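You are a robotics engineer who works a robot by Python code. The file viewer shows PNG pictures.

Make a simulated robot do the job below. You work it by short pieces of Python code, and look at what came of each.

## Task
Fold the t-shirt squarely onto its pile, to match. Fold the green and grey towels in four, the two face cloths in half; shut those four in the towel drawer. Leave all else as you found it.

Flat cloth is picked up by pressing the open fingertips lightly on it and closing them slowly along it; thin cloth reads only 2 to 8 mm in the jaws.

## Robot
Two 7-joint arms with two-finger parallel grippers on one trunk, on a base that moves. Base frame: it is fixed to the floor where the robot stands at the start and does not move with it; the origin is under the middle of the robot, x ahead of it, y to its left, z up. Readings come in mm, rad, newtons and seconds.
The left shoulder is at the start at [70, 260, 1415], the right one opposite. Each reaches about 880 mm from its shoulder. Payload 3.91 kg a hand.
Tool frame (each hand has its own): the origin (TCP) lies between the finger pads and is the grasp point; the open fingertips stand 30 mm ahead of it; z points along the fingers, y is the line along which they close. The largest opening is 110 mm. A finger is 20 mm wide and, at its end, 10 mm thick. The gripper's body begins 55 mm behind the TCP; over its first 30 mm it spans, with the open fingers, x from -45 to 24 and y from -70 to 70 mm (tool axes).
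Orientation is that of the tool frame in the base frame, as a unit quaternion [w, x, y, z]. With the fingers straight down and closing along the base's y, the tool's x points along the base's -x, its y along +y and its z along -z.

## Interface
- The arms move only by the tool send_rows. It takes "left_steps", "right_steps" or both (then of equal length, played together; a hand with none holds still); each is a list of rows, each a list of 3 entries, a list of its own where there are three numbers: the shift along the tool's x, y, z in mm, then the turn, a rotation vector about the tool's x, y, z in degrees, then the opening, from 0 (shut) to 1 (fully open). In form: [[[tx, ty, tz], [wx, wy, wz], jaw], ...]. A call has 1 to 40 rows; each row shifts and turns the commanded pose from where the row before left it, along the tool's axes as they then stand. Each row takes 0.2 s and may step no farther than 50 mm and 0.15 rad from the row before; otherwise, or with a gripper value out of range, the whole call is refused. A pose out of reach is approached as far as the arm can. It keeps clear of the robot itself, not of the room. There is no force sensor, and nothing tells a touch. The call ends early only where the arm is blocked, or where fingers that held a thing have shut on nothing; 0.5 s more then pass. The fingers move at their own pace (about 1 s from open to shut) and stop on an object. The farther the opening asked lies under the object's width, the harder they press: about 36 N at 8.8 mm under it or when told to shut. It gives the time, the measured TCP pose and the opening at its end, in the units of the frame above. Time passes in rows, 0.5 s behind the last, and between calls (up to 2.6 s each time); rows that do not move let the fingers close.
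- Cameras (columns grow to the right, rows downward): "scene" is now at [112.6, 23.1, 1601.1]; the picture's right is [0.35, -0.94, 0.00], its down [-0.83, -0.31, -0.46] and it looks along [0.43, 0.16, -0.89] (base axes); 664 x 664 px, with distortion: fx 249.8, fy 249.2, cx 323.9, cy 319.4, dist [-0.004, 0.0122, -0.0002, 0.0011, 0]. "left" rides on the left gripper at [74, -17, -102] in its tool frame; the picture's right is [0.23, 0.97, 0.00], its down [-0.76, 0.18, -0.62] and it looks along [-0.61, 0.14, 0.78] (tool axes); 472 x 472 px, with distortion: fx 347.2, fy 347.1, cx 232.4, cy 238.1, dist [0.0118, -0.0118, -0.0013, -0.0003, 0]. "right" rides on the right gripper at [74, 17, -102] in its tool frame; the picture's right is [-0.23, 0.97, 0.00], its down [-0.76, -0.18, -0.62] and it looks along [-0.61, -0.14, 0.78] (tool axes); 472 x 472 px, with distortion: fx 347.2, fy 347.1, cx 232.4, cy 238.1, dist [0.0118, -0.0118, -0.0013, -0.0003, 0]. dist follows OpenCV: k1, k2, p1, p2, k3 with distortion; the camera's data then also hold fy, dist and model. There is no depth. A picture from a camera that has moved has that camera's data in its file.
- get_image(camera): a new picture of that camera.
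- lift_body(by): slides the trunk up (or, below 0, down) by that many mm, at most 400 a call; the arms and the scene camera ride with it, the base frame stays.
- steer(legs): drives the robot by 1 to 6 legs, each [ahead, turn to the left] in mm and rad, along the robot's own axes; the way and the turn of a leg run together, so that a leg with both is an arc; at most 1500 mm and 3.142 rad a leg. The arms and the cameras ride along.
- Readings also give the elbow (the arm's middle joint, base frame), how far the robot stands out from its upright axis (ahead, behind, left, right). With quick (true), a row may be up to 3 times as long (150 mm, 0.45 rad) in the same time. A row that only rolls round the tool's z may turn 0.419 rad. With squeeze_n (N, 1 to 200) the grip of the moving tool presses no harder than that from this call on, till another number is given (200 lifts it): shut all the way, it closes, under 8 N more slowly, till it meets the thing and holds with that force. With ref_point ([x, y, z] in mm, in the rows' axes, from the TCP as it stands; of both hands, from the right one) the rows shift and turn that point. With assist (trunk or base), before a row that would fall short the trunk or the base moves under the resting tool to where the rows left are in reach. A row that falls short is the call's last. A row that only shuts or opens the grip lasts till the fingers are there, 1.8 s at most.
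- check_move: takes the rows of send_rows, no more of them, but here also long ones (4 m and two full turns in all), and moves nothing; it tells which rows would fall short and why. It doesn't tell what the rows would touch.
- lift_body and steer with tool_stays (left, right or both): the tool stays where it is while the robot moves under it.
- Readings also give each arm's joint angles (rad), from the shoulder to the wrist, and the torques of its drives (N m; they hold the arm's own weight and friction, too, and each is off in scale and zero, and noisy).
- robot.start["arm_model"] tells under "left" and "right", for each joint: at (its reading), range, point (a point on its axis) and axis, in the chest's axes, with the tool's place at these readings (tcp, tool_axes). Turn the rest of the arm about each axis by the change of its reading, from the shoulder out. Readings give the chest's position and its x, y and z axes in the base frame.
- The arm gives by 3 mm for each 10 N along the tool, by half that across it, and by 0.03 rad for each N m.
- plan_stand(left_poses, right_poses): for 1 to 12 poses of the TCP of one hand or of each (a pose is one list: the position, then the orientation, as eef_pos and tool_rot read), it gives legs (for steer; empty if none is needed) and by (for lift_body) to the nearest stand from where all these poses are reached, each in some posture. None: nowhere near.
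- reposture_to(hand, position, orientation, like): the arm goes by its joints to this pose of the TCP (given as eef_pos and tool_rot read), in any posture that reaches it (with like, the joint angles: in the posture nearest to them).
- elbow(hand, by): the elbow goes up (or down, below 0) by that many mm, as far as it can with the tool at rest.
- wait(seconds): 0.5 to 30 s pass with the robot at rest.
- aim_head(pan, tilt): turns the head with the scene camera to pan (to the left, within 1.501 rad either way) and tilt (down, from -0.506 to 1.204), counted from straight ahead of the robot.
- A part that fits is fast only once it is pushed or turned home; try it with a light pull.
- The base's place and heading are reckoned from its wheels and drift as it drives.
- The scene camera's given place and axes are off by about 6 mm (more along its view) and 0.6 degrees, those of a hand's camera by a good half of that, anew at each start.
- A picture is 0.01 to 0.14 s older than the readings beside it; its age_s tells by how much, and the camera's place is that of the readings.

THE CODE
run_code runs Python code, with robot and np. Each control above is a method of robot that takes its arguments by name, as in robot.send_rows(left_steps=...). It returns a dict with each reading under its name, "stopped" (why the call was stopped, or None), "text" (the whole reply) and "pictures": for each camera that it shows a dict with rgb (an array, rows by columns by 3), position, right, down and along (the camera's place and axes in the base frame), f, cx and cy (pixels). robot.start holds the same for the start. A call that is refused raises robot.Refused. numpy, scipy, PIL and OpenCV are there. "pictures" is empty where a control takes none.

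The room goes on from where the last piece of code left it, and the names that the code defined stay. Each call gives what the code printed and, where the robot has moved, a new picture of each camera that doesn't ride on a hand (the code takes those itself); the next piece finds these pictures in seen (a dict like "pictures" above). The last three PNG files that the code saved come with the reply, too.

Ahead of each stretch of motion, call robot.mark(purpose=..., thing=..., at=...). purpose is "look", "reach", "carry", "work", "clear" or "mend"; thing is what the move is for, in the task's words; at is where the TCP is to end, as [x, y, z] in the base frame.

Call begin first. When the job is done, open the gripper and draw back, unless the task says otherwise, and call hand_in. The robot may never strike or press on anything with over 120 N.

Request:
begin()

```text
The code runs in /workdir/runs/start0.
t: 0.0
left_eef_pos: [478.0, 299.5, 889.6]
left_tool_rot: [0.0, 0.0, 1.0, -0.001]
left_width: 110.2
left_joint angles: [0.185, 0.019, 0.089, 1.585, 0.016, -1.77, -0.106]
left_joint torques: [14.68, 1.41, 0.07, 6.6, 0.11, -0.21, 0.0]
left_elbow: [170.0, 270.0, 1049.0]
right_eef_pos: [383.1, -52.8, 840.1]
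right_tool_rot: [0.0, 0.0, 1.0, 0.0]
right_width: 110.2
right_joint angles: [0.073, -0.052, -0.555, 1.546, -0.099, -1.635, 0.656]
right_joint torques: [11.71, -4.91, 0.08, 7.69, -0.11, -0.05, -0.02]
right_elbow: [124.0, -224.0, 1041.0]
trunk travel left (down, up): [-925.0, 15.0]
robot x, y, heading: [1.0, -1.9, -0.004]
stands out: [520.0, 280.0, 370.0, 320.0]
chest position: [0.2, 0.1, 1415.1]
chest axes: [[1.0, 0.0, -0.0001], [0.0, 1.0, -0.0001], [0.0001, 0.0001, 1.0]]
head pan, tilt: [0.353, 1.089]
at 0 s; pictures: scene
```

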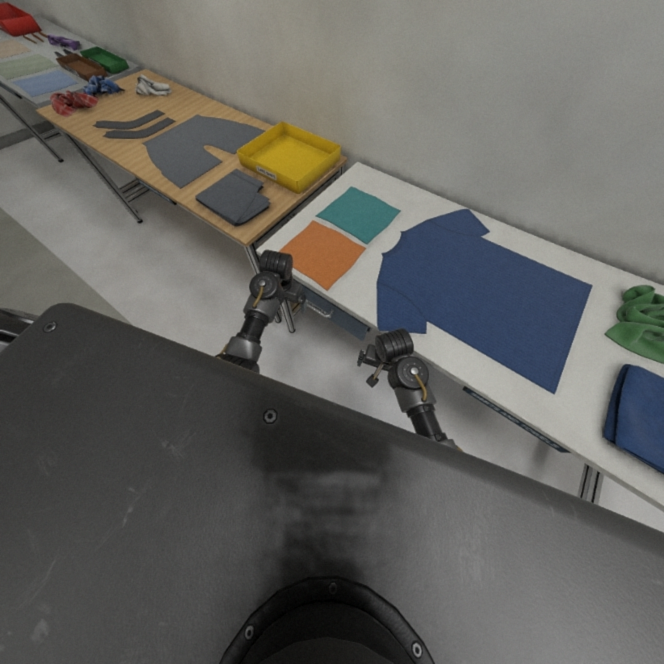

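```python
import json, os
print(os.getcwd())
print(robot.start.keys())
for k,v in robot.start.items():
    if k not in ('pictures','text'): print(k, v)
print([m for m in dir(robot) if not m.startswith('_')])
p=robot.start['pictures']['scene']
print({k:v for k,v in p.items() if k!='rgb'})
from PIL import Image
for c in ('left','right'):
    r=robot.get_image(camera=c)
    print(r.keys())
    p=r['pictures'][c]
    print({k:v for k,v in p.items() if k!='rgb'})
    Image.fromarray(p['rgb']).save(f'{c}.png')
```

```text
/workdir/runs/start0
dict_keys(['stopped', 'text', 't', 'left_eef_pos', 'left_tool_rot', 'left_width', 'left_joint angles', 'left_joint torques', 'left_elbow', 'right_eef_pos', 'right_tool_rot', 'right_width', 'right_joint angles', 'right_joint torques', 'right_elbow', 'trunk travel left (down, up)', 'robot x, y, heading', 'stands out', 'chest position', 'chest axes', 'head pan, tilt', 'pictures', 'arm_model'])
stopped None
t 0.0
left_eef_pos [478.0, 299.5, 889.6]
left_tool_rot [0.0, 0.0, 1.0, -0.001]
left_width 110.2
left_joint angles [0.185, 0.019, 0.089, 1.585, 0.016, -1.77, -0.106]
left_joint torques [14.68, 1.41, 0.07, 6.6, 0.11, -0.21, 0.0]
left_elbow [170.0, 270.0, 1049.0]
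right_eef_pos [383.1, -52.8, 840.1]
right_tool_rot [0.0, 0.0, 1.0, 0.0]
right_width 110.2
right_joint angles [0.073, -0.052, -0.555, 1.546, -0.099, -1.635, 0.656]
right_joint torques [11.71, -4.91, 0.08, 7.69, -0.11, -0.05, -0.02]
right_elbow [124.0, -224.0, 1041.0]
trunk travel left (down, up) [-925.0, 15.0]
robot x, y, heading [1.0, -1.9, -0.004]
stands out [520.0, 280.0, 370.0, 320.0]
chest position [0.2, 0.1, 1415.1]
chest axes [[1.0, 0.0, -0.0001], [0.0, 1.0, -0.0001], [0.0001, 0.0001, 1.0]]
head pan, tilt [0.353, 1.089]
arm_model {'left': {'at': [0.18431, 0.0192, 0.08936, 1.58441, 0.01641, -1.76959, -0.10664], 'range': [[-1.15192, 2.96706], [-0.40143, 2.56563], [-2.56563, 2.56563], [0.03491, 2.51327], [-1.46608, 1.46608], [-2.00713, 2.00713], [-3.00197, 3.00197]], 'point': [[69.8, 187.7, 0.1], [69.8, 260.0, 0.1], [90.7, 262.2, -111.5], [169.6, 270.1, -366.1], [402.2, 291.3, -350.6], [477.8, 299.5, -335.3], [477.8, 299.5, -390.3]], 'axis': [[0.0, -1.0, -0.0001], [0.983, 0.0, 0.1834], [-0.1834, -0.0192, 0.9829], [0.0911, -0.9958, -0.0025], [-0.1966, -0.0204, 0.9803], [0.1072, -0.9942, 0.0008], [-0.0003, 0.0007, 1.0]], 'slides': [False, False, False, False, False, False, False], 'tcp': [477.8, 299.4, -525.3], 'tool_axes': [[-1.0, -0.0008, -0.0003], [-0.0008, 1.0, -0.0007], [0.0003, -0.0007, -1.0]]}, 'right': {'at': [0.07243, -0.05288, -0.55536, 1.54601, -0.09879, -1.6359, 0.65589], 'range': [[-1.15192, 2.96706], [-0.40143, 2.56563], [-2.56563, 2.56563], [0.03491, 2.51327], [-1.46608, 1.46608], [-2.00713, 2.00713], [-3.00197, 3.00197]], 'point': [[69.8, -187.9, 0.1], [69.8, -260.3, 0.1], [78.1, -254.2, -113.0], [123.5, -223.9, -374.0], [321.6, -100.2, -390.0], [382.9, -53.0, -384.9], [382.9, -53.0, -439.9]], 'axis': [[0.0, -1.0, -0.0001], [-0.9974, 0.0, -0.0725], [0.0724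, 0.053, -0.996], [0.5292, -0.8485, -0.0066], [0.0515, 0.0399, -0.9979], [0.6102, -0.7923, -0.0002], [-0.0001, 0.0002, -1.0]], 'slides': [False, False, False, False, False, False, False], 'tcp': [382.9, -52.9, -574.9], 'tool_axes': [[-1.0, -0.0003, 0.0001], [-0.0003, 1.0, 0.0002], [-0.0001, 0.0002, -1.0]]}}
['Refused', 'start']
{'position': array([ 112.6,   23.1, 1601.1]), 'right': array([ 0.3453, -0.9385,  0.    ]), 'down': array([-0.832 , -0.3062, -0.4626]), 'along': array([ 0.4342,  0.1597, -0.8866]), 'f': 249.8, 'cx': 323.9, 'cy': 319.4, 'fy': 249.2, 'dist': array([-0.004 ,  0.0122, -0.0002,  0.0011,  0.    ]), 'model': 'radial', 'age_s': 0.044}
dict_keys(['stopped', 'text', 'taken', 'pictures'])
{'position': array([404.2, 282.7, 992.4]), 'right': array([-2.283e-01,  9.736e-01, -1.000e-04]), 'down': array([0.762 , 0.1787, 0.6224]), 'along': array([ 0.6059,  0.142 , -0.7828]), 'f': 347.2, 'cx': 232.4, 'cy': 238.1, 'fy': 347.1, 'dist': array([ 0.0118, -0.0118, -0.0013, -0.0003,  0.    ]), 'model': 'radial', 'age_s': 0.042}
dict_keys(['stopped', 'text', 'taken', 'pictures'])
{'position': array([307.3, -34.7, 941.9]), 'right': array([2.266e-01, 9.740e-01, 4.000e-04]), 'down': array([ 0.7627, -0.1777,  0.622 ]), 'along': array([ 0.6058, -0.1407, -0.7831]), 'f': 347.2, 'cx': 232.4, 'cy': 238.1, 'fy': 347.1, 'dist': array([ 0.0118, -0.0118, -0.0013, -0.0003,  0.    ]), 'model': 'radial', 'age_s': 0.034}
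at 0 s; pictures: left.png, right.png
```

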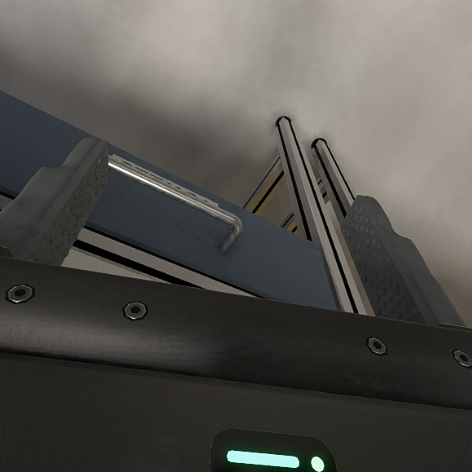

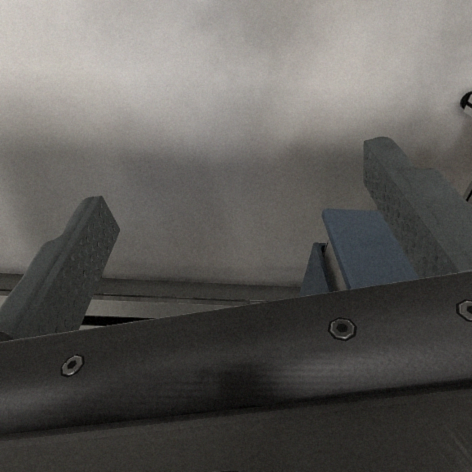

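```python
import cv2, numpy as np
from PIL import Image, ImageDraw
from scipy.spatial.transform import Rotation as Rot
np.set_printoptions(precision=3, suppress=True)
PICS={}
def K_of(p): return np.array([[p['f'],0,p['cx']],[0,p.get('fy',p['f']),p['cy']],[0,0,1.]])
def ray(p,uv):
    uv=np.array(uv,float).reshape(-1,1,2)
    n=cv2.undistortPoints(uv,K_of(p),np.array(p['dist'],float)).reshape(-1,2)
    d=n[:,0:1]*p['right']+n[:,1:2]*p['down']+p['along']
    return d/np.linalg.norm(d,axis=1,keepdims=True)
def onz(p,uv,z):
    d=ray(p,uv); t=(z-p['position'][2])/d[:,2]
    return p['position']+d*t[:,None]
def onplane(p,uv,p0,n):
    d=ray(p,uv); n=np.array(n,float); t=((np.array(p0)-p['position'])@n)/(d@n)
    return p['position']+d*t[:,None]
def proj(p,P):
    P=np.array(P,float).reshape(-1,3)-p['position']
    c=np.stack([P@p['right'],P@p['down'],P@p['along']],1)
    c[:,2]=np.maximum(c[:,2],1e-3)
    x=c[:,0]/c[:,2]; y=c[:,1]/c[:,2]
    k1,k2,p1,p2,k3=p['dist']; r2=x*x+y*y
    rad=1+k1*r2+k2*r2*r2+k3*r2**3
    xd=x*rad+2*p1*x*y+p2*(r2+2*x*x); yd=y*rad+p1*(r2+2*y*y)+2*p2*x*y
    return np.stack([xd*p['f']+p['cx'], yd*p.get('fy',p['f'])+p['cy']],1)
def tri(obs):
    A=np.zeros((3,3)); b=np.zeros(3)
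    for p,uv in obs:
        d=ray(p,uv)[0]; M=np.eye(3)-np.outer(d,d); A+=M; b+=M@p['position']
    X=np.linalg.solve(A,b)
    return X,[ (proj(p,X)[0]-np.array(uv)).round(1).tolist() for p,uv in obs]
def crop(p,box,s,name,grid=True):
    x0,y0,x1,y1=box
    im=Image.fromarray(p['rgb']).crop(box).resize((int((x1-x0)*s),int((y1-y0)*s)),Image.BICUBIC)
    if grid:
        d=ImageDraw.Draw(im); st=20 if s>=3 else 50
        for x in range((x0//st+1)*st,x1,st):
            X=(x-x0+.5)*s; d.line([X,0,X,8],fill=(255,0,0)); d.text((X+2,8),str(x),fill=(255,0,0))
        for y in range((y0//st+1)*st,y1,st):
            Y=(y-y0+.5)*s; d.line([0,Y,8,Y],fill=(255,0,0)); d.text((10,Y-5),str(y),fill=(255,0,0))
    im.save(name)
def ortho(p,z,xr,yr,res=1.5,name=None,grid=100,marks=None,gain=1.0):
    # image up = +x, image right = -y
    xs=np.arange(xr[1],xr[0],-res); ys=np.arange(yr[1],yr[0],-res)
    X,Y=np.meshgrid(xs,ys,indexing='ij')
    uv=proj(p,np.stack([X.ravel(),Y.ravel(),np.full(X.size,z)],1)).astype(np.float32)
    im=cv2.remap(p['rgb'],uv[:,0].reshape(X.shape),uv[:,1].reshape(X.shape),cv2.INTER_CUBIC)
    if name:
        I=Image.fromarray(np.clip(im*gain,0,255).astype(np.uint8)); d=ImageDraw.Draw(I,'RGBA')
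        for x in range(int(np.ceil(xr[0]/grid)*grid),int(xr[1]),grid):
            r=(xr[1]-x)/res; d.line([0,r,I.width,r],fill=(255,0,0,60)); d.text((2,r),str(x),fill=(255,0,0,255))
        for y in range(int(np.ceil(yr[0]/grid)*grid),int(yr[1]),grid):
            c=(yr[1]-y)/res; d.line([c,0,c,I.height],fill=(255,0,0,60)); d.text((c+2,2),str(y),fill=(255,0,0,255))
        for m in (marks or []):
            r=(xr[1]-m[0])/res; c=(yr[1]-m[1])/res
            d.line([c-5,r,c+5,r],fill=(255,255,0,255)); d.line([c,r-5,c,r+5],fill=(255,255,0,255))
        I.save(name)
    return im
def snap(cam,key=None):
    p=robot.get_image(camera=cam)['pictures'][cam]
    if key: PICS[key]=p
    return p
PICS['s0']=robot.start['pictures']['scene']
PICS['l0']=snap('left'); PICS['r0']=snap('right')
robot.mark(purpose='look',thing='the pile, towels and drawers',at=[383,-53,840])
r=robot.aim_head(pan=-0.75,tilt=0.75)
print(r['text'])
PICS['s1']=snap('scene')
crop(PICS['s0'],(220,130,460,370),4,'a.png')
```

```text
t: 1.7
left_eef_pos: [478.1, 299.5, 889.6]
left_tool_rot: [0.0, 0.0, 1.0, -0.001]
left_width: 110.2
left_joint angles: [0.185, 0.019, 0.089, 1.585, 0.016, -1.77, -0.106]
left_joint torques: [14.64, 1.53, -0.11, 6.69, 0.11, -0.22, 0.02]
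left_elbow: [170.0, 270.0, 1049.0]
right_eef_pos: [383.1, -52.8, 840.1]
right_tool_rot: [0.0, 0.0, 1.0, 0.0]
right_width: 110.2
right_joint angles: [0.073, -0.052, -0.555, 1.546, -0.099, -1.635, 0.656]
right_joint torques: [11.68, -4.92, -0.11, 7.62, -0.08, -0.04, -0.02]
right_elbow: [124.0, -224.0, 1041.0]
trunk travel left (down, up): [-925.0, 15.0]
robot x, y, heading: [1.0, -1.9, -0.004]
stands out: [520.0, 280.0, 370.0, 320.0]
chest position: [0.2, 0.1, 1415.1]
chest axes: [[1.0, 0.0, -0.0001], [0.0, 1.0, -0.0001], [0.0001, 0.0001, 1.0]]
head pan, tilt: [-0.749, 0.75]
at 2 s; pictures: scene, a.png
```

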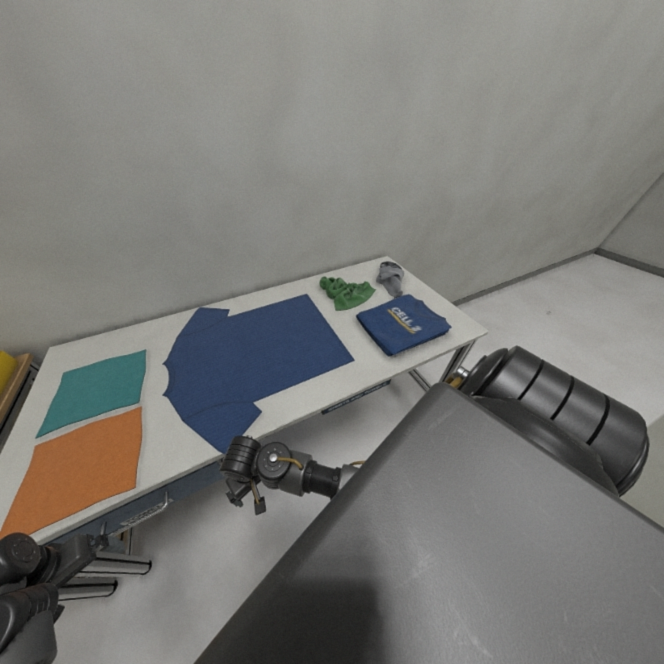

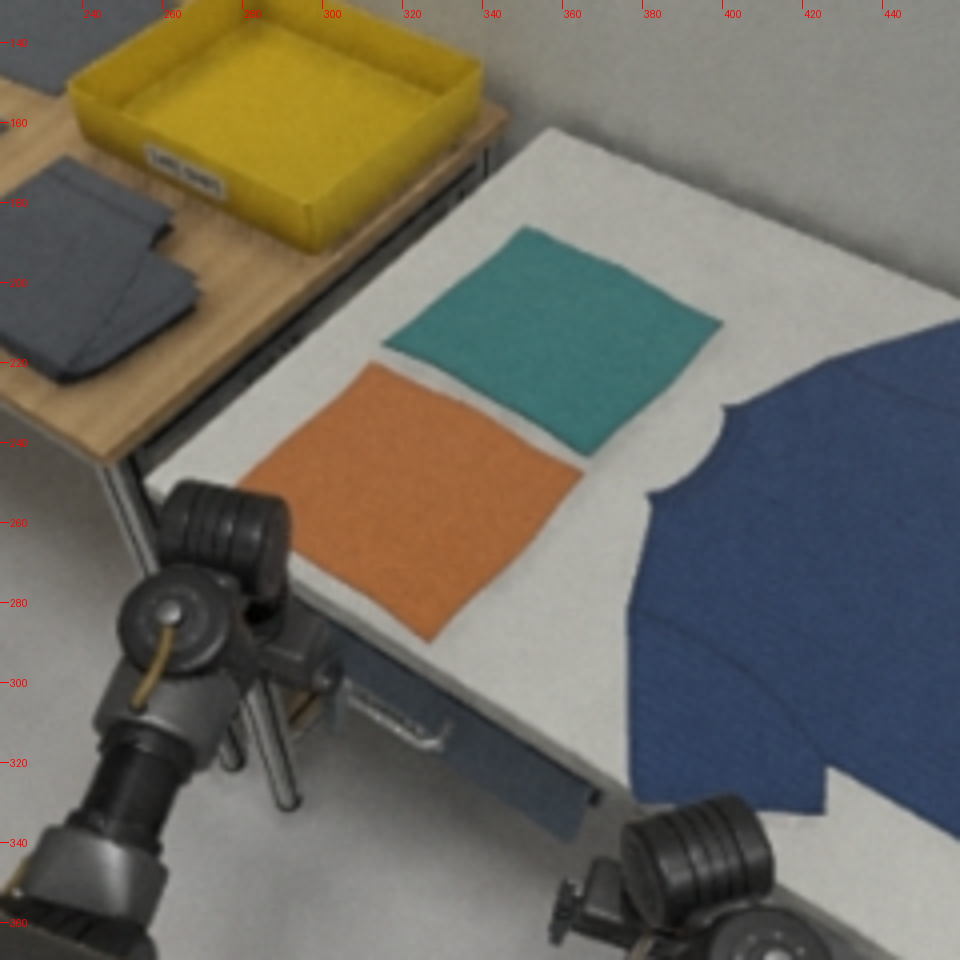

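```python
p=PICS['s1']; print({k:v for k,v in p.items() if k!='rgb'})
crop(p,(300,240,500,440),5,'a.png')
crop(p,(20,440,220,620),5,'b.png')
crop(PICS['l0'],(60,100,300,300),4,'c.png')
```

```text
{'position': array([ 114. ,  -59.2, 1627.5]), 'right': array([-0.68 , -0.733,  0.   ]), 'down': array([-0.5  ,  0.464, -0.732]), 'along': array([ 0.536, -0.498, -0.682]), 'f': 249.8, 'cx': 323.9, 'cy': 319.4, 'fy': 249.2, 'dist': array([-0.004,  0.012, -0.   ,  0.001,  0.   ]), 'model': 'radial', 'age_s': 0.022}
at 2 s; pictures: a.png, b.png, c.png
```

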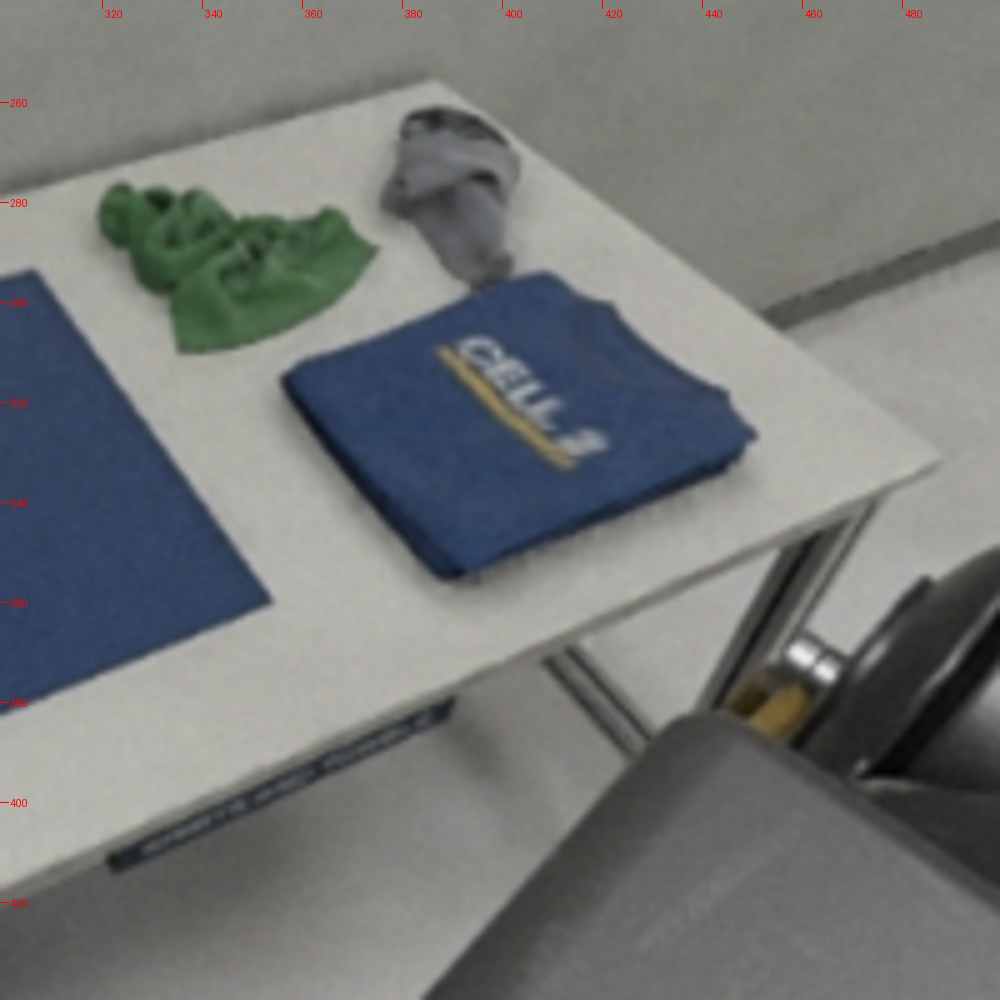

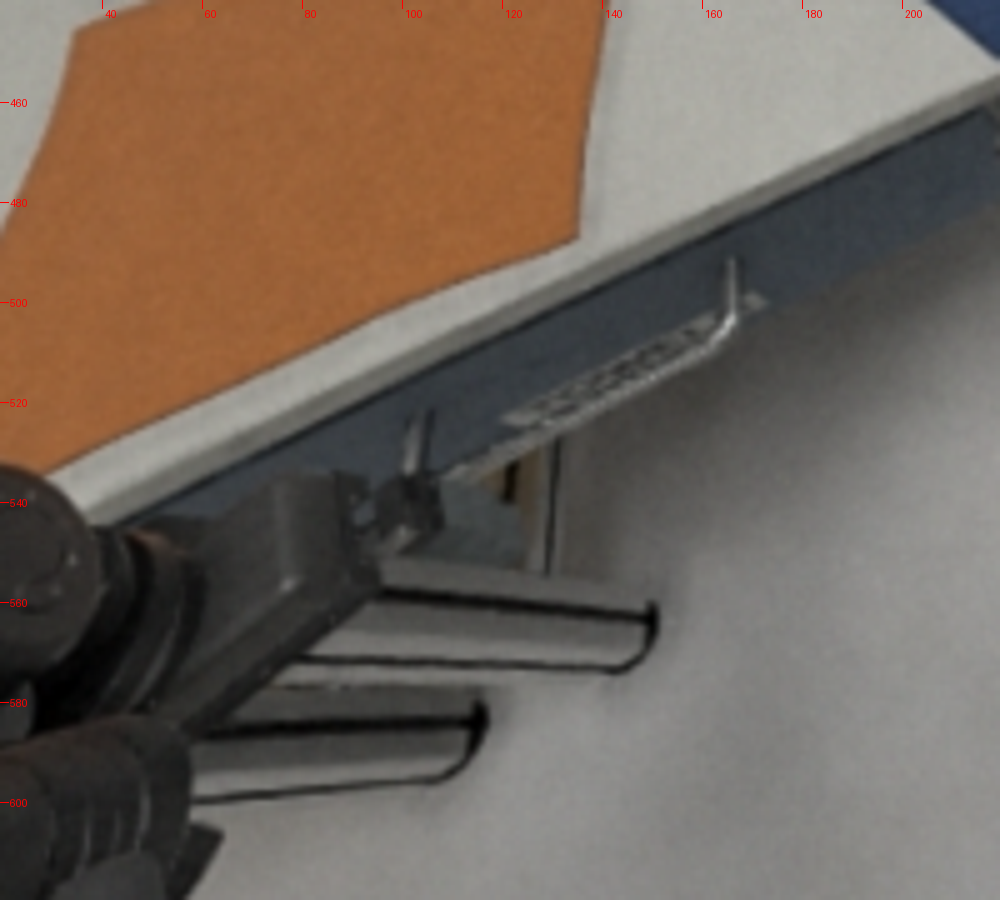

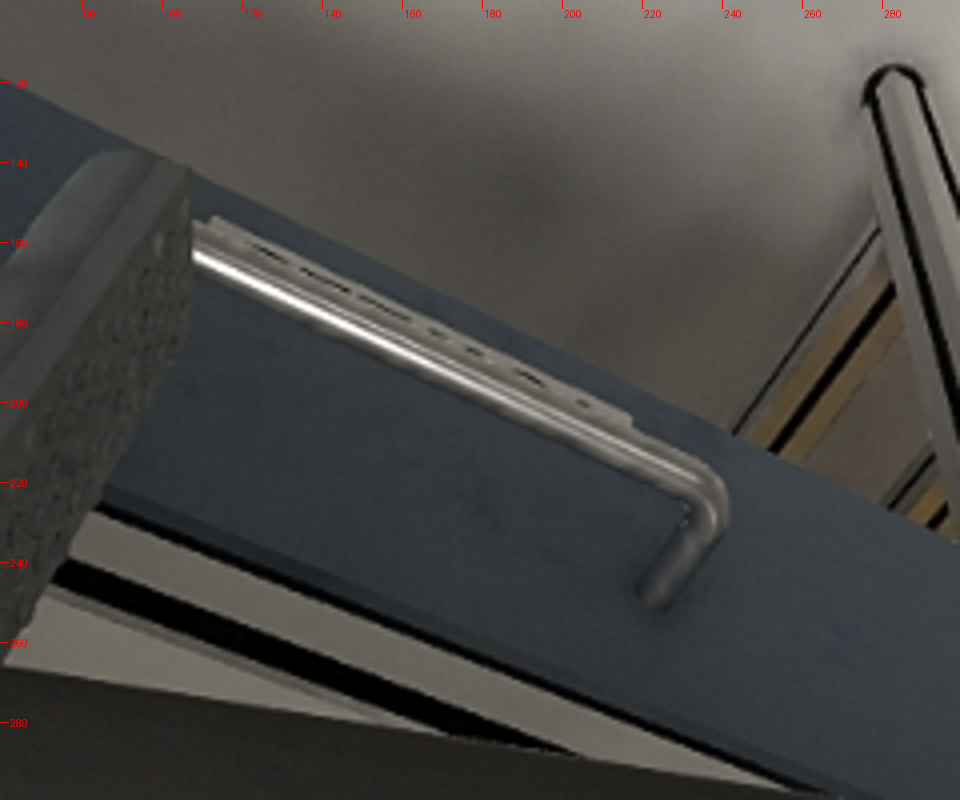

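```python
s0,s1,l0,r0=PICS['s0'],PICS['s1'],PICS['l0'],PICS['r0']
print('handle L root',tri([(l0,(222,249)),(s1,(103.5,522))]))
print('leg foot',onz(l0,[(283,119)],0),onz(s0,[(291.5,330)],0),onz(s1,[(150,566)],0))
print('orange near R',tri([(s0,(326.5,289.5)),(s1,(135,487))]))
print('teal far R',tri([(s0,(399.5,210)),(s1,(146,350))]))
print('hem near',tri([(s0,(555,393)),(s1,(353.8,359.8))]))
print('hem far',tri([(s0,(592,285)),(s1,(306.5,293.5))]))
print('table far L',tri([(s0,(357,161.5)),(s1,(49,347))]))
for z in (730,750,770,800):
    print(z,onz(s1,[(487.5,331),(386,255.5),(49,347),(220,453)],z).round(0).tolist(), onz(s0,[(357,161.5),(256,250)],z).round(0).tolist())
crop(l0,(0,80,400,330),2.5,'a.png')
crop(r0,(0,150,472,350),2,'b.png')
```

```text
handle L root (array([666.576, 329.368, 672.395]), [[-1.6, -3.3], [-1.8, -0.1]])
leg foot [[715.077 504.409   0.   ]] [[737.968 497.38    0.   ]] [[717.187 473.576   0.   ]]
orange near R (array([625.758, 200.949, 798.324]), [[0.1, 1.4], [-1.7, -1.0]])
teal far R (array([1127.592,   30.749,  822.888]), [[0.3, 2.1], [-2.2, -1.1]])
hem near (array([ 473.27 , -544.844,  865.979]), [[0.0, 1.3], [-0.7, -0.6]])
hem far (array([ 922.833, -684.611,  863.2  ]), [[-0.2, 1.5], [-0.8, -0.7]])
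table far L (array([1410.402,  316.603,  827.548]), [[0.3, 1.7], [-2.3, -0.9]])
730 [[200.0, -1257.0, 730.0], [1013.0, -1510.0, 730.0], [1554.0, 356.0, 730.0], [575.0, -12.0, 730.0]] [[1589.0, 360.0, 730.0], [770.0, 599.0, 730.0]]
750 [[198.0, -1230.0, 750.0], [993.0, -1478.0, 750.0], [1522.0, 346.0, 750.0], [565.0, -13.0, 750.0]] [[1555.0, 352.0, 750.0], [755.0, 585.0, 750.0]]
770 [[196.0, -1203.0, 770.0], [973.0, -1445.0, 770.0], [1490.0, 337.0, 770.0], [554.0, -14.0, 770.0]] [[1521.0, 345.0, 770.0], [740.0, 572.0, 770.0]]
800 [[193.0, -1163.0, 800.0], [943.0, -1397.0, 800.0], [1442.0, 323.0, 800.0], [539.0, -16.0, 800.0]] [[1470.0, 333.0, 800.0], [717.0, 552.0, 800.0]]
at 2 s; pictures: a.png, b.png
```

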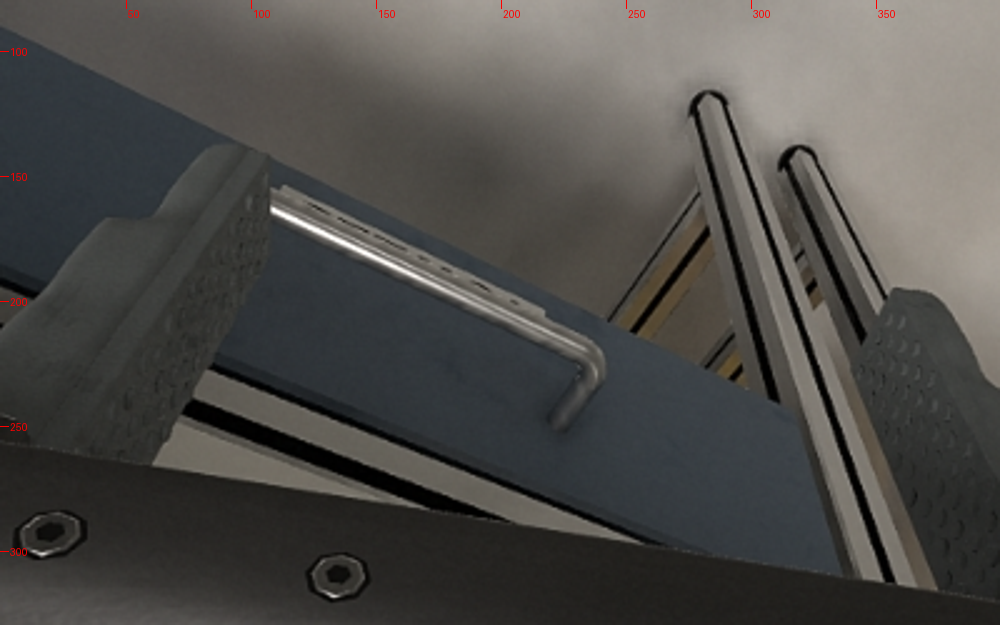

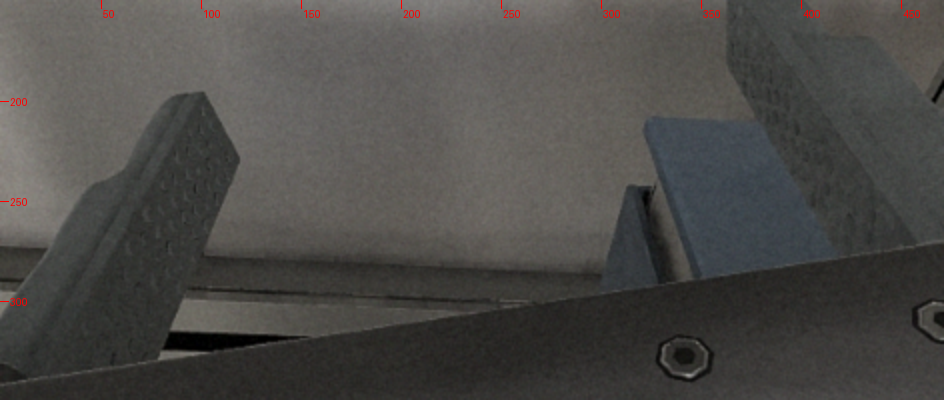

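```python
ortho(s1,780,(100,1550),(-1500,650),res=2,name='a.png')
ortho(s0,780,(100,1550),(-1500,650),res=2,name='b.png')
# drawer front lower right corner, seen from right hand, and scene
print(tri([(r0,(323,209)),(s0,(363,339.5))]))
print(tri([(r0,(323,209)),(s0,(363,339.5)),(s1,(226,478))]))
```

```text
(array([575.094,  15.804, 576.682]), [[-4.2, 4.0], [-1.5, 0.4]])
(array([554.903,  14.795, 604.06 ]), [[-1.8, 3.4], [-1.8, 2.1], [-0.7, -2.2]])
at 2 s; pictures: a.png, b.png
```

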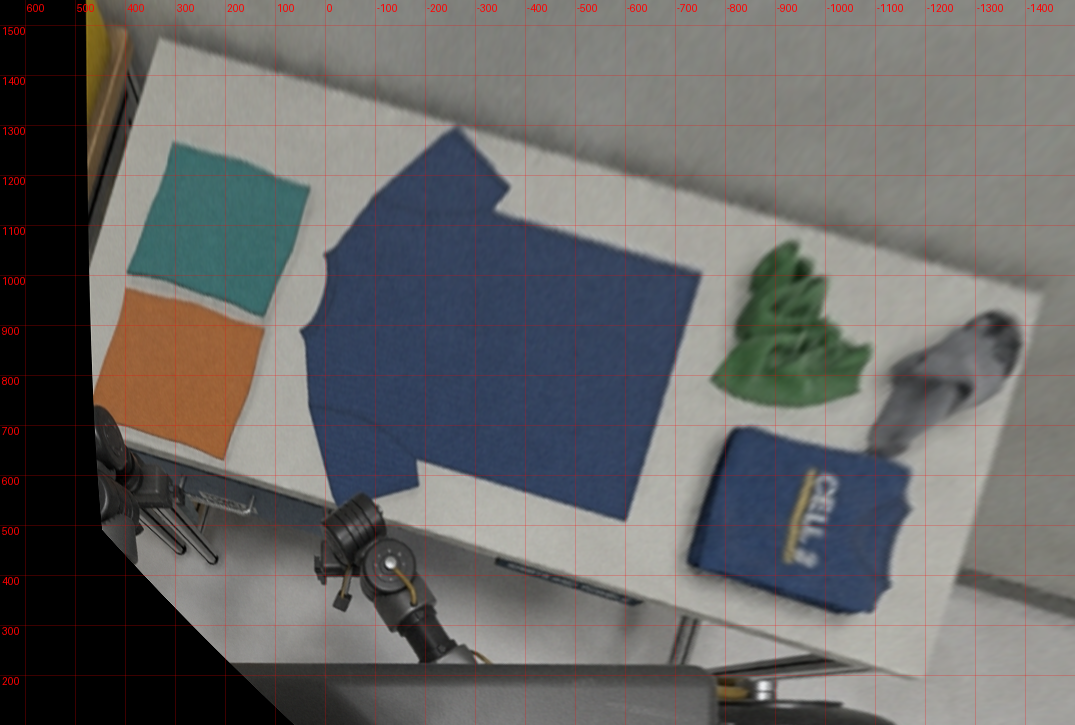

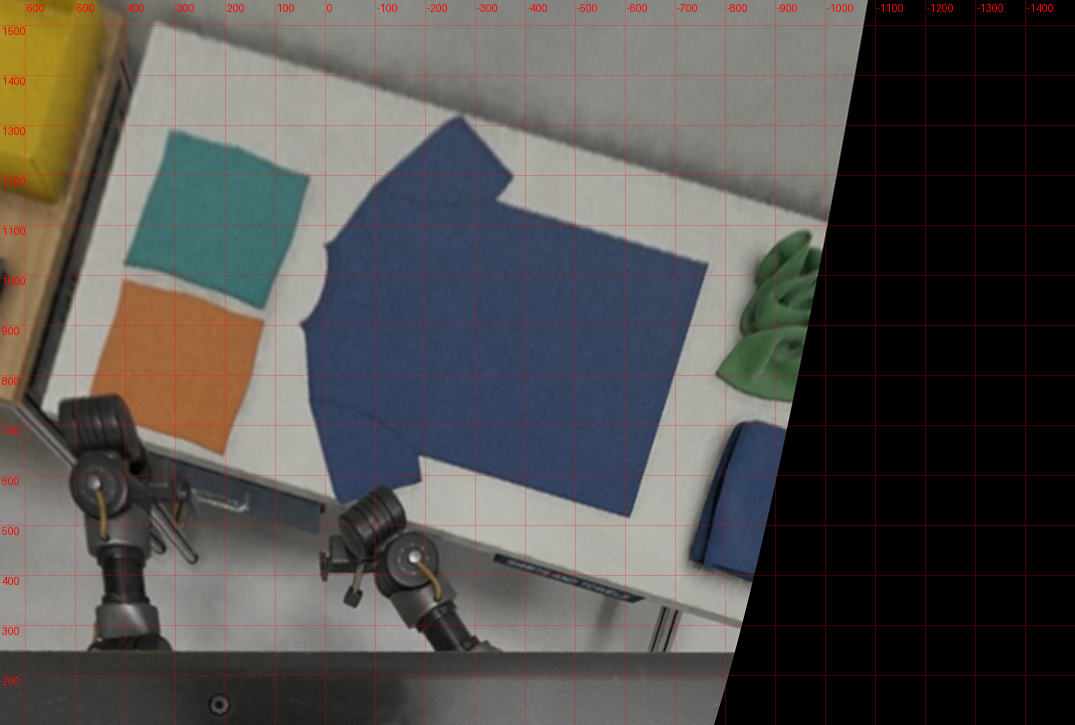

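```python
from scipy.optimize import least_squares
def corr(p,c):
    # c: rotvec (deg) and shift (mm) in camera axes
    R=np.stack([p['right'],p['down'],p['along']],1)
    U,_,Vt=np.linalg.svd(R); R=U@Vt
    R2=R@Rot.from_rotvec(np.radians(c[:3])).as_matrix()
    q=dict(p); q['right'],q['down'],q['along']=R2[:,0],R2[:,1],R2[:,2]
    q['position']=p['position']+R@np.array(c[3:6]); return q
from scipy.ndimage import map_coordinates, gaussian_filter
def feat(p,s=1.0):
    im=p['rgb'].astype(float); 
    return [gaussian_filter(im[...,k],s) for k in range(3)]
def samp(F,uv): return np.stack([map_coordinates(f,[uv[:,1],uv[:,0]],order=1,mode='nearest') for f in F],1)
# table-plane samples chosen in s0
m=np.zeros((664,664),np.uint8)
cv2.fillPoly(m,[np.array([(300,225),(357,168),(600,275),(600,330),(565,410),(430,340),(430,325),(380,320),(330,292),(297,262)])],1)
vv,uu=np.nonzero(m); uv0=np.stack([uu,vv],1).astype(float)
for sg in (2.5,1.2):
    F0,F1=feat(s0,sg),feat(s1,sg)
    g=np.hypot(*np.gradient(F0[0])); sel=g[vv,uu]>np.percentile(g[vv,uu],60)
    U=uv0[sel]; A=samp(F0,U)
    def res(x):
        P=onz(corr(s0,x[:6]),U,x[6]); B=samp(F1,proj(corr(s1,x[:6]),P))
        return np.r_[((B*x[7]-A)/60).ravel(), x[:3]/0.4, x[3:6]/4]
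    x=np.array([0,0,0,0,0,0,780,1.]) if sg>2 else x
    x=least_squares(res,x,x_scale=[.3,.3,.3,3,3,3,10,.05],diff_step=None).x
    print(x)
CS=x[:6].copy(); H=x[6]
for nm,p in (('s0',s0),('s1',s1)):
    q=corr(p,CS)
    print(nm,'foot',onz(q,[(291.5,330) if nm=='s0' else (150,566)],0))
q1=corr(s1,CS);q0=corr(s0,CS)
print(onz(q1,[(487.5,331),(386,255.5),(49,347),(220,453)],H).round(0).tolist(), onz(q0,[(357,161.5),(256,250)],H).round(0).tolist())
print('handle L root',tri([(l0,(222,249)),(q1,(103.5,522))]))
print(tri([(r0,(323,209)),(q0,(363,339.5))]))
```

```text
[ -0.291  -0.485   0.294   5.883  -1.595  -0.82  853.075   1.029]
[ -0.305  -0.454   0.296   5.072  -1.413  -0.68  853.494   1.027]
s0 foot [[727.58  503.475   0.   ]]
s1 foot [[719.83  490.608   0.   ]]
[[188.0, -1076.0, 853.0], [881.0, -1289.0, 853.0], [1367.0, 309.0, 853.0], [511.0, -14.0, 853.0]] [[1364.0, 309.0, 853.0], [674.0, 517.0, 853.0]]
handle L root (array([655.431, 329.023, 690.065]), [[-0.3, -0.8], [-0.4, -0.0]])
(array([564.892,  16.084, 587.986]), [[-2.8, 2.4], [-1.0, 0.2]])
at 2 s; pictures: none, as the robot has not moved
```

```python
AM=robot.start['arm_model']
def fk(hand,q,pts=False):
    m=AM[hand]; R=np.eye(3); t=np.zeros(3); P=[];Ax=[]
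    for i in range(7):
        a=np.array(m['axis'][i]);a=a/np.linalg.norm(a); p=np.array(m['point'][i])
        P.append(R@p+t); Ax.append(R@a)
        Ri=cv2.Rodrigues(a*(q[i]-m['at'][i]))[0]
        t=R@(p-Ri@p)+t; R=R@Ri
    T=R@np.array(m['tcp'])+t; Rt=R@np.array(m['tool_axes']).T
    return (T,Rt,np.array(P),np.array(Ax)) if pts else (T,Rt)
def ik(hand,pos,R,q0=None,it=120):
    m=AM[hand]; rg=np.array(m['range']); lo,hi=rg[:,0]+0.04,rg[:,1]-0.04
    q=np.array(m['at'] if q0 is None else q0,float)
    for k in range(it):
        T,Rt,P,Ax=fk(hand,q,True)
        e=np.r_[pos-T,200*Rot.from_matrix(R@Rt.T).as_rotvec()]
        if np.linalg.norm(e)<0.5: break
        J=np.r_[np.cross(Ax,T-P).T,200*Ax.T]
        ee=e*min(1,60/np.linalg.norm(e))
        free=np.ones(7)
        for _ in range(2):
            Jf=J*free; dq=Jf.T@np.linalg.solve(Jf@Jf.T+400*np.eye(6),ee)
            free=free*~(((q+dq)<lo)|((q+dq)>hi))
        q=np.clip(q+dq,lo,hi)
    return q,np.linalg.norm(e),P
RD=np.diag([-1.,1,-1])
def Rz(a): return Rot.from_euler('z',a,degrees=True).as_matrix()
def Ry(a): return Rot.from_euler('y',a,degrees=True).as_matrix()
def Rx(a): return Rot.from_euler('x',a,degrees=True).as_matrix()
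for h in ('left','right'):
    P=np.array(AM[h]['point']); print(h,np.linalg.norm(np.diff(P,axis=0),axis=1))
for drop in (600,500,400,350,300):
    out=[]
    for tilt in (0,20,30,40,50):
        best=0; q=None
        for x in range(400,1000,10):
            q,e,P=ik('left',np.array([x,260,-drop]),Ry(-tilt)@RD,q)
            if e<1: best=x
        out.append(best)
    mn=None;q=None
    for x in range(500,100,-10):
        q,e,P=ik('left',np.array([x,260,-drop]),RD,q)
        if e<1: mn=(x,P[3].round().tolist())
    print('drop',drop,'max x by tilt',out,'min',mn)
```

```text
left [ 72.3   113.561 266.662 234.078  77.567  55.   ]
right [ 72.4   113.568 266.646 234.097  77.534  55.   ]
drop 600 max x by tilt [620, 680, 700, 710, 710] min (110, [-176.0, 253.0, -289.0])
drop 500 max x by tilt [680, 740, 760, 780, 790] min (110, [-198.0, 272.0, -269.0])
drop 400 max x by tilt [720, 790, 810, 830, 840] min None
drop 350 max x by tilt [740, 800, 830, 850, 860] min None
drop 300 max x by tilt [750, 810, 840, 860, 880] min None
at 2 s; pictures: none, as the robot has not moved
```

```python
from scipy.spatial.transform import Slerp
ST={'r':robot.start}
def q2R(q): return Rot.from_quat([q[1],q[2],q[3],q[0]]).as_matrix()
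def R2q(R):
    q=Rot.from_matrix(R).as_quat(); return [float(q[3]),float(q[0]),float(q[1]),float(q[2])]
CMD={}
def meas(h):
    r=ST['r']; return np.array(r[h+'_eef_pos'],float),q2R(r[h+'_tool_rot']),r[h+'_width']
def sync(hands=('left','right')):
    for h in hands:
        p,R,w=meas(h); CMD[h]=[p,R,CMD[h][2] if h in CMD else 1.0]
sync()
def rows_of(h,poses):
    p,R,_=CMD[h]; rows=[]
    for (p2,R2,j) in poses:
        t=R.T@(np.array(p2)-p); w=Rot.from_matrix(R.T@R2).as_rotvec(degrees=True)
        rows.append([[round(float(a),3) for a in t],[round(float(a),4) for a in w],float(np.clip(j,0,1))]); p,R=np.array(p2,float),R2
    return rows
def brief(r):
    s=f"t={r['t']} stopped={r['stopped']}"
    for h in ('left','right'):
        p=np.array(r[h+'_eef_pos']); s+=f"\n {h}: pos {p.round(1).tolist()} err {(p-CMD[h][0]).round(1).tolist()} w {r[h+'_width']} elbow {r[h+'_elbow']} q {r[h+'_joint angles']}"
    s+=f"\n base {r['robot x, y, heading']} chest z {r['chest position'][2]} out {r['stands out']}"
    print(s)
def play(L=None,R=None,quiet=False,**kw):
    n=len(L if L is not None else R)
    k=int(np.ceil(n/40)); edges=np.linspace(0,n,k+1).round().astype(int)
    for a,b in zip(edges[:-1],edges[1:]):
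        args={}
        if L is not None: args['left_steps']=rows_of('left',L[a:b])
        if R is not None: args['right_steps']=rows_of('right',R[a:b])
        r=robot.send_rows(**args,**kw); ST['r']=r
        if L is not None: CMD['left']=[np.array(L[b-1][0],float),L[b-1][1],L[b-1][2]]
        if R is not None: CMD['right']=[np.array(R[b-1][0],float),R[b-1][1],R[b-1][2]]
        if r['stopped']:
            print('STOPPED',r['text']); brief(r); sync([h for h,X in (('left',L),('right',R)) if X is not None]); return r
    if not quiet: brief(r)
    return r
def chk(L=None,R=None):
    n=len(L if L is not None else R); idx=np.unique(np.linspace(0,n-1,min(n,40)).round().astype(int))
    args={}
    if L is not None: args['left_steps']=rows_of('left',[L[i] for i in idx])
    if R is not None: args['right_steps']=rows_of('right',[R[i] for i in idx])
    r=robot.check_move(**args); print(r['text']); return r
def nrows(a,b,step=45,ang=8):
    d=np.linalg.norm(np.array(b[0])-a[0]); th=np.degrees(Rot.from_matrix(a[1].T@b[1]).magnitude())
    return max(1,int(np.ceil(max(d/step,th/ang))))
def lin(a,b,n=None,step=45,ang=8):
    n=n or nrows(a,b,step,ang); w=Rot.from_matrix(a[1].T@b[1]).as_rotvec()
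    return [(np.array(a[0])+(np.array(b[0],float)-a[0])*s, a[1]@Rot.from_rotvec(w*s).as_matrix(), a[2]+(b[2]-a[2])*s) for s in np.arange(1,n+1)/n]
def both(aL,bL,aR,bR,step=45,ang=8):
    n=max(nrows(aL,bL,step,ang),nrows(aR,bR,step,ang)); return lin(aL,bL,n),lin(aR,bR,n)
L,R=both(CMD['left'],([400,260,1080],Rz(-130)@RD,1.0),CMD['right'],([450,-200,1100],Rz(-17)@RD,1.0))
r=chk(L,R); print(r.keys())
```

```text
left hand would fall short: row 1, 2, 3, 4, 5, 6, 7, 8, 9, 10, 11, 12, 13, 14, 15, 16, 17 (row 1: the arm would meet the robot's body; short by 12.0 mm and 0.14 rad; another posture of the arm reaches the last pose; with assist the robot looks for a place from which the rows are in reach)
right hand would fall short: row 8, 9, 10, 11, 12, 13, 14, 15, 16, 17 (row 8: joint 6 at its end (1 is at the shoulder); short by 6.0 mm and 0.0 rad; another posture of the arm reaches the last pose; with assist the robot looks for a place from which the rows are in reach)
dict_keys(['stopped', 'text', 'left hand would fall short', 'right hand would fall short', 'pictures'])
at 2 s; pictures: scene
```

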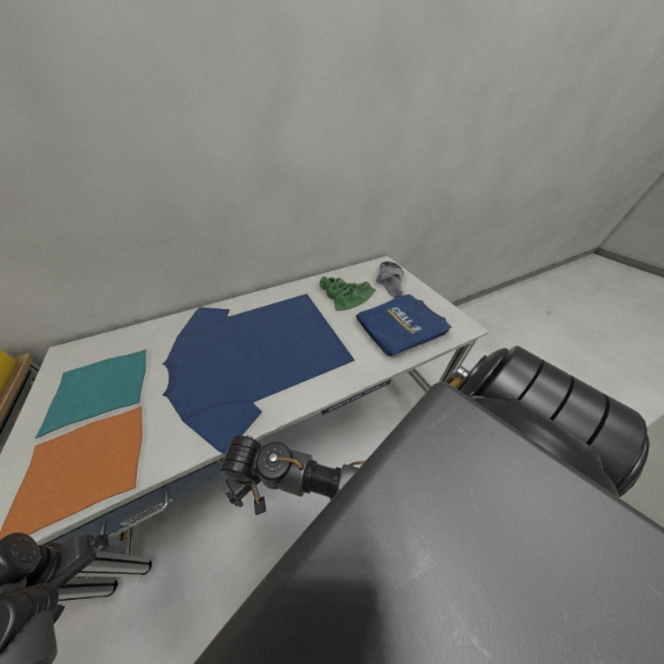

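```python
def tst(h,goal,n=None):
    X=lin(CMD[h],goal,n)
    n=len(X); idx=np.unique(np.linspace(0,n-1,min(n,40)).round().astype(int))
    r=robot.check_move(**{h+'_steps':rows_of(h,[X[i] for i in idx])}); print(h,np.round(goal[0]),n,'->',r['text'][:330])
tst('left',([478,300,1000],RD,1))
tst('left',([478,300,950],RD,1))
tst('left',([478,300,890],Rz(-130)@RD,1))
tst('left',([478,300,890],Rz(130)@RD,1))
tst('left',([520,300,1000],Ry(-25)@RD,1))
tst('left',([520,300,1000],Ry(-25)@Rz(-130)@RD,1))
tst('left',([560,300,1000],Ry(-20)@Rz(-130)@RD,1))
tst('right',([480,-200,1000],Ry(-25)@RD,1))
tst('right',([480,-200,1000],RD,1))
tst('right',([383,-53,840],Rz(170)@RD,1))
tst('right',([383,-53,840],Rz(-130)@RD,1))
```

```text
left [ 478  300 1000] 3 -> left hand would fall short: row 1, 2, 3 (row 1: the arm would meet the robot's body; short by 37.0 mm and 0.0 rad; another posture of the arm reaches the last pose; with assist the robot looks for a place from which the rows are in reach)
left [478 300 950] 2 -> left hand would fall short: row 1, 2 (row 1: the arm would meet the robot's body; short by 30.0 mm and 0.0 rad; another posture of the arm reaches the last pose; with assist the robot looks for a place from which the rows are in reach)
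left [478 300 890] 17 -> left hand would fall short: row 1, 2, 3, 4, 5, 6, 7, 8, 9, 10, 11, 12, 13, 14, 15, 16, 17 (row 1: the arm would meet the robot's body; short by 0.0 mm and 0.052 rad; another posture of the arm reaches the last pose; with assist the robot looks for a place from which the rows are in reach)
left [478 300 890] 17 -> every row is in reach
left [ 520  300 1000] 4 -> every row is in reach
left [ 520  300 1000] 17 -> left hand would fall short: row 2, 3, 4, 5, 6, 7, 8, 9, 10, 11, 12, 13, 14, 15, 16, 17 (row 2: the arm would meet the robot's body; short by 7.0 mm and 0.122 rad; another posture of the arm reaches the last pose; with assist the robot looks for a place from which the rows are in reach)
left [ 560  300 1000] 17 -> left hand would fall short: row 2, 3, 4, 5, 6, 7, 8, 9, 10, 11, 12, 13, 14, 15, 16, 17 (row 2: the arm would meet the robot's body; short by 8.0 mm and 0.122 rad; another posture of the arm reaches the last pose; with assist the robot looks for a place from which the rows are in reach)
right [ 480 -200 1000] 6 -> every row is in reach
right [ 480 -200 1000] 6 -> right hand would fall short: row 4, 5, 6 (row 4: the arm would meet the robot's body; short by 10.0 mm and 0.0 rad; another posture of the arm reaches the last pose; with assist the robot looks for a place from which the rows are in reach)
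right [383 -53 840] 22 -> every row is in reach
right [383 -53 840] 17 -> every row is in reach
at 2 s; pictures: scene
```

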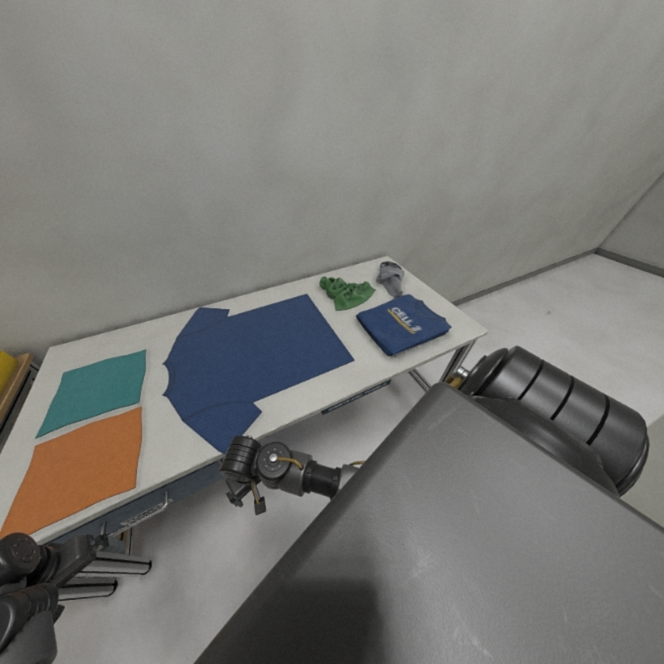

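```python
L,R=both(CMD['left'],([540,270,1060],Rz(-17)@Ry(-30)@RD,1.0),CMD['right'],([430,-200,930],Rz(135)@RD,1.0))
r=chk(L,R)
if 'short' not in r['text']:
    robot.mark(purpose='look',thing='table height and room between the robot and the table',at=[430,-200,930])
    play(L,R)
    PICS['l1']=snap('left');PICS['r1']=snap('right');PICS['s2']=snap('scene')
    Image.fromarray(np.hstack([PICS['l1']['rgb'],PICS['r1']['rgb']])).resize((1416,708),Image.BICUBIC).save('a.png')
```

```text
left hand would fall short: row 4, 5, 6, 7, 8, 9, 10, 11, 12, 13, 14 (row 4: the arm would meet the robot's body; short by 11.0 mm and 0.035 rad; another posture of the arm reaches the last pose; with assist the robot looks for a place from which the rows are in reach)
at 2 s; pictures: scene
```

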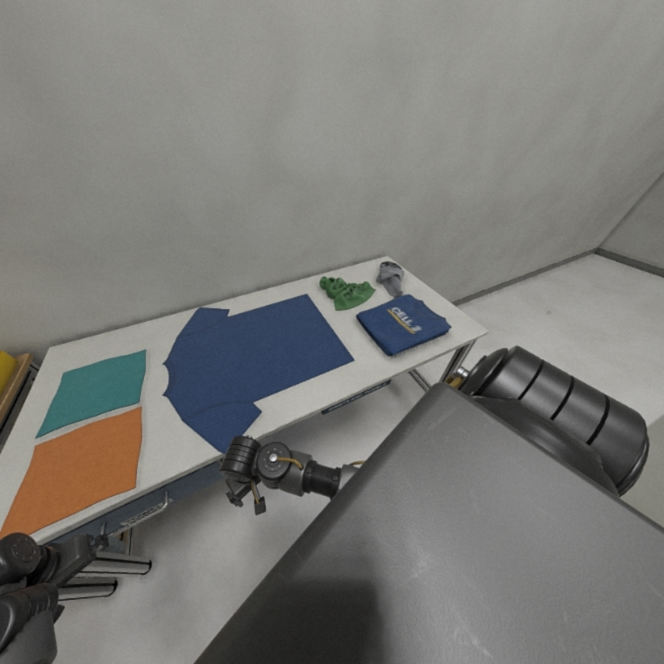

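```python
ok=False
for g in (([560,270,1030],Rz(-10)@Ry(-35)@RD,1.0),([560,290,1030],Ry(-35)@RD,1.0),([540,300,1010],Ry(-35)@RD,1.0)):
    L,R=both(CMD['left'],g,CMD['right'],([430,-200,930],Rz(135)@RD,1.0))
    r=chk(L,R)
    if 'short' not in r['text']: ok=True;break
if ok:
    robot.mark(purpose='look',thing='table height and room between the robot and the table',at=[430,-200,930])
    play(L,R)
    PICS['l1']=snap('left');PICS['r1']=snap('right');PICS['s2']=snap('scene')
    Image.fromarray(np.hstack([PICS['l1']['rgb'],PICS['r1']['rgb']])).resize((1416,708),Image.BICUBIC).save('a.png')
```

```text
left hand would fall short: row 16 (row 16: the arm would meet the robot's body; short by 9.0 mm and 0.035 rad; another posture of the arm reaches the last pose; with assist the robot looks for a place from which the rows are in reach)
every row is in reach
t=6.4 stopped=None
 left: pos [559.8, 288.7, 1030.7] err [-0.2, -1.3, 0.7] w 110.2 elbow [175.0, 240.0, 1051.0] q [0.199, -0.065, 0.145, 1.934, 0.01, -1.518, -0.166]
 right: pos [429.9, -200.7, 930.5] err [-0.1, -0.7, 0.5] w 110.2 elbow [132.0, -218.9, 1043.0] q [0.082, -0.108, -0.005, 1.838, -0.295, -1.934, -2.068]
 base [1.0, -1.9, -0.004] chest z 1415.4 out [580.0, 280.0, 360.0, 320.0]
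at 6 s; pictures: scene, a.png
```

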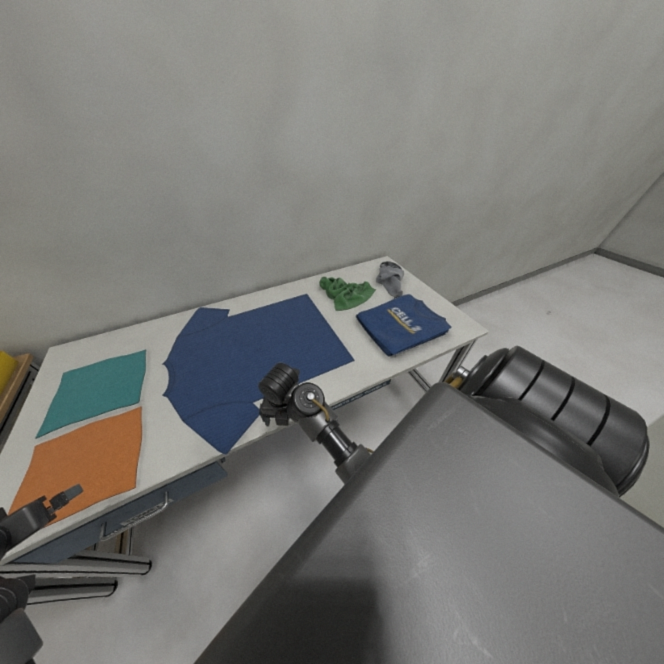

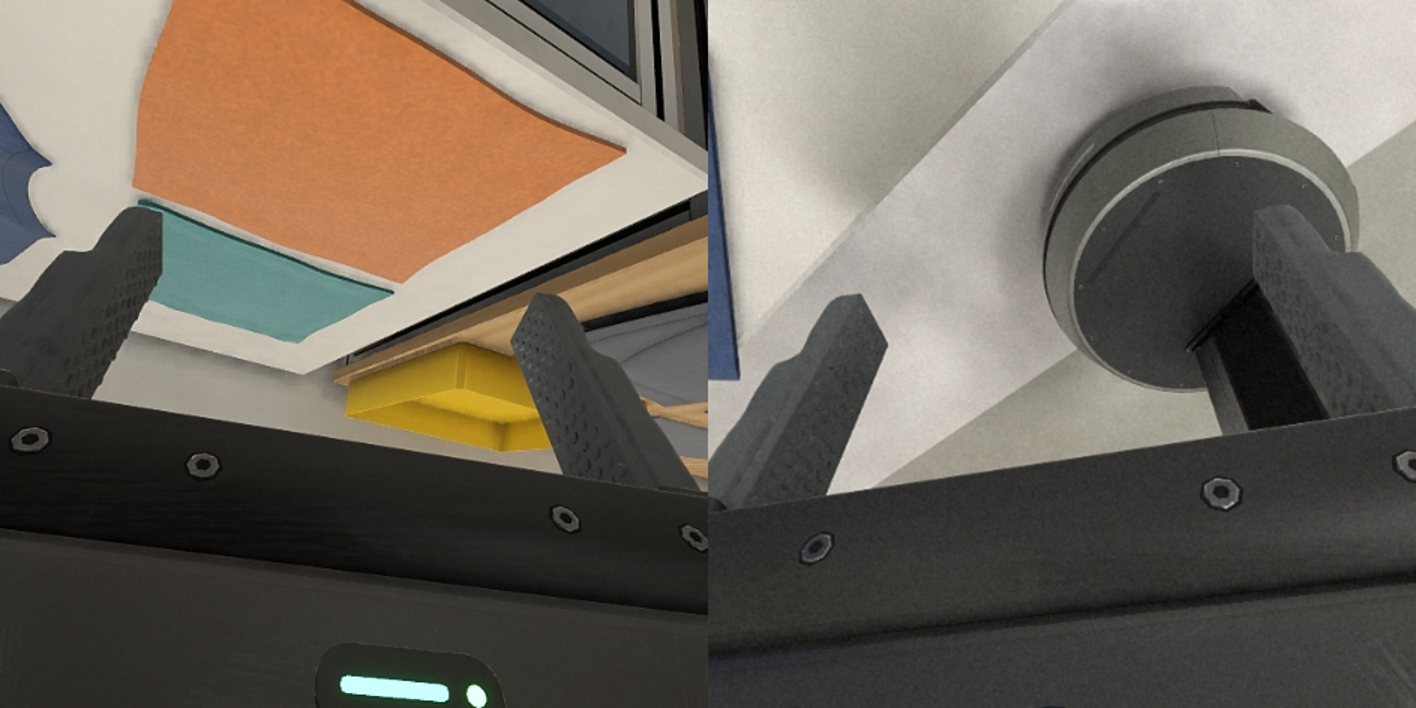

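```python
l1,r1,s2=PICS['l1'],PICS['r1'],PICS['s2']
k=1/1.5
def px(x,y,off=0): return ((x-off+.5)*k-.5,(y+.5)*k-.5)
rim=[px(1072,285,708),px(1110,195,708),px(1220,153,708),px(1320,190,708),px(1100,360,708),px(1170,391,708)]
for z in (200,250,300,350):
    P=onz(r1,rim,z); A=np.c_[2*P[:,:2],np.ones(len(P))]; c=np.linalg.lstsq(A,(P[:,:2]**2).sum(1),rcond=None)[0]
    print(z,c[:2],np.sqrt(c[2]+c[0]**2+c[1]**2),'column',onz(r1,[px(1188,350,708),px(1255,280,708)],z).round().tolist())
crop(l1,(0,0,472,300),2.5,'a.png')
crop(s2,(0,330,260,600),4,'b.png')
```

```text
200 [-29.819  24.284] 249.1088222551893 column [[-100.0, 146.0, 200.0], [-96.0, -43.0, 200.0]]
250 [0.108 6.921] 234.1365405954232 column [[-66.0, 121.0, 250.0], [-62.0, -56.0, 250.0]]
300 [ 30.035 -10.441] 219.16425893565696 column [[-32.0, 96.0, 300.0], [-28.0, -70.0, 300.0]]
350 [ 59.961 -27.804] 204.19197727589082 column [[2.0, 72.0, 350.0], [5.0, -83.0, 350.0]]
at 6 s; pictures: a.png, b.png
```

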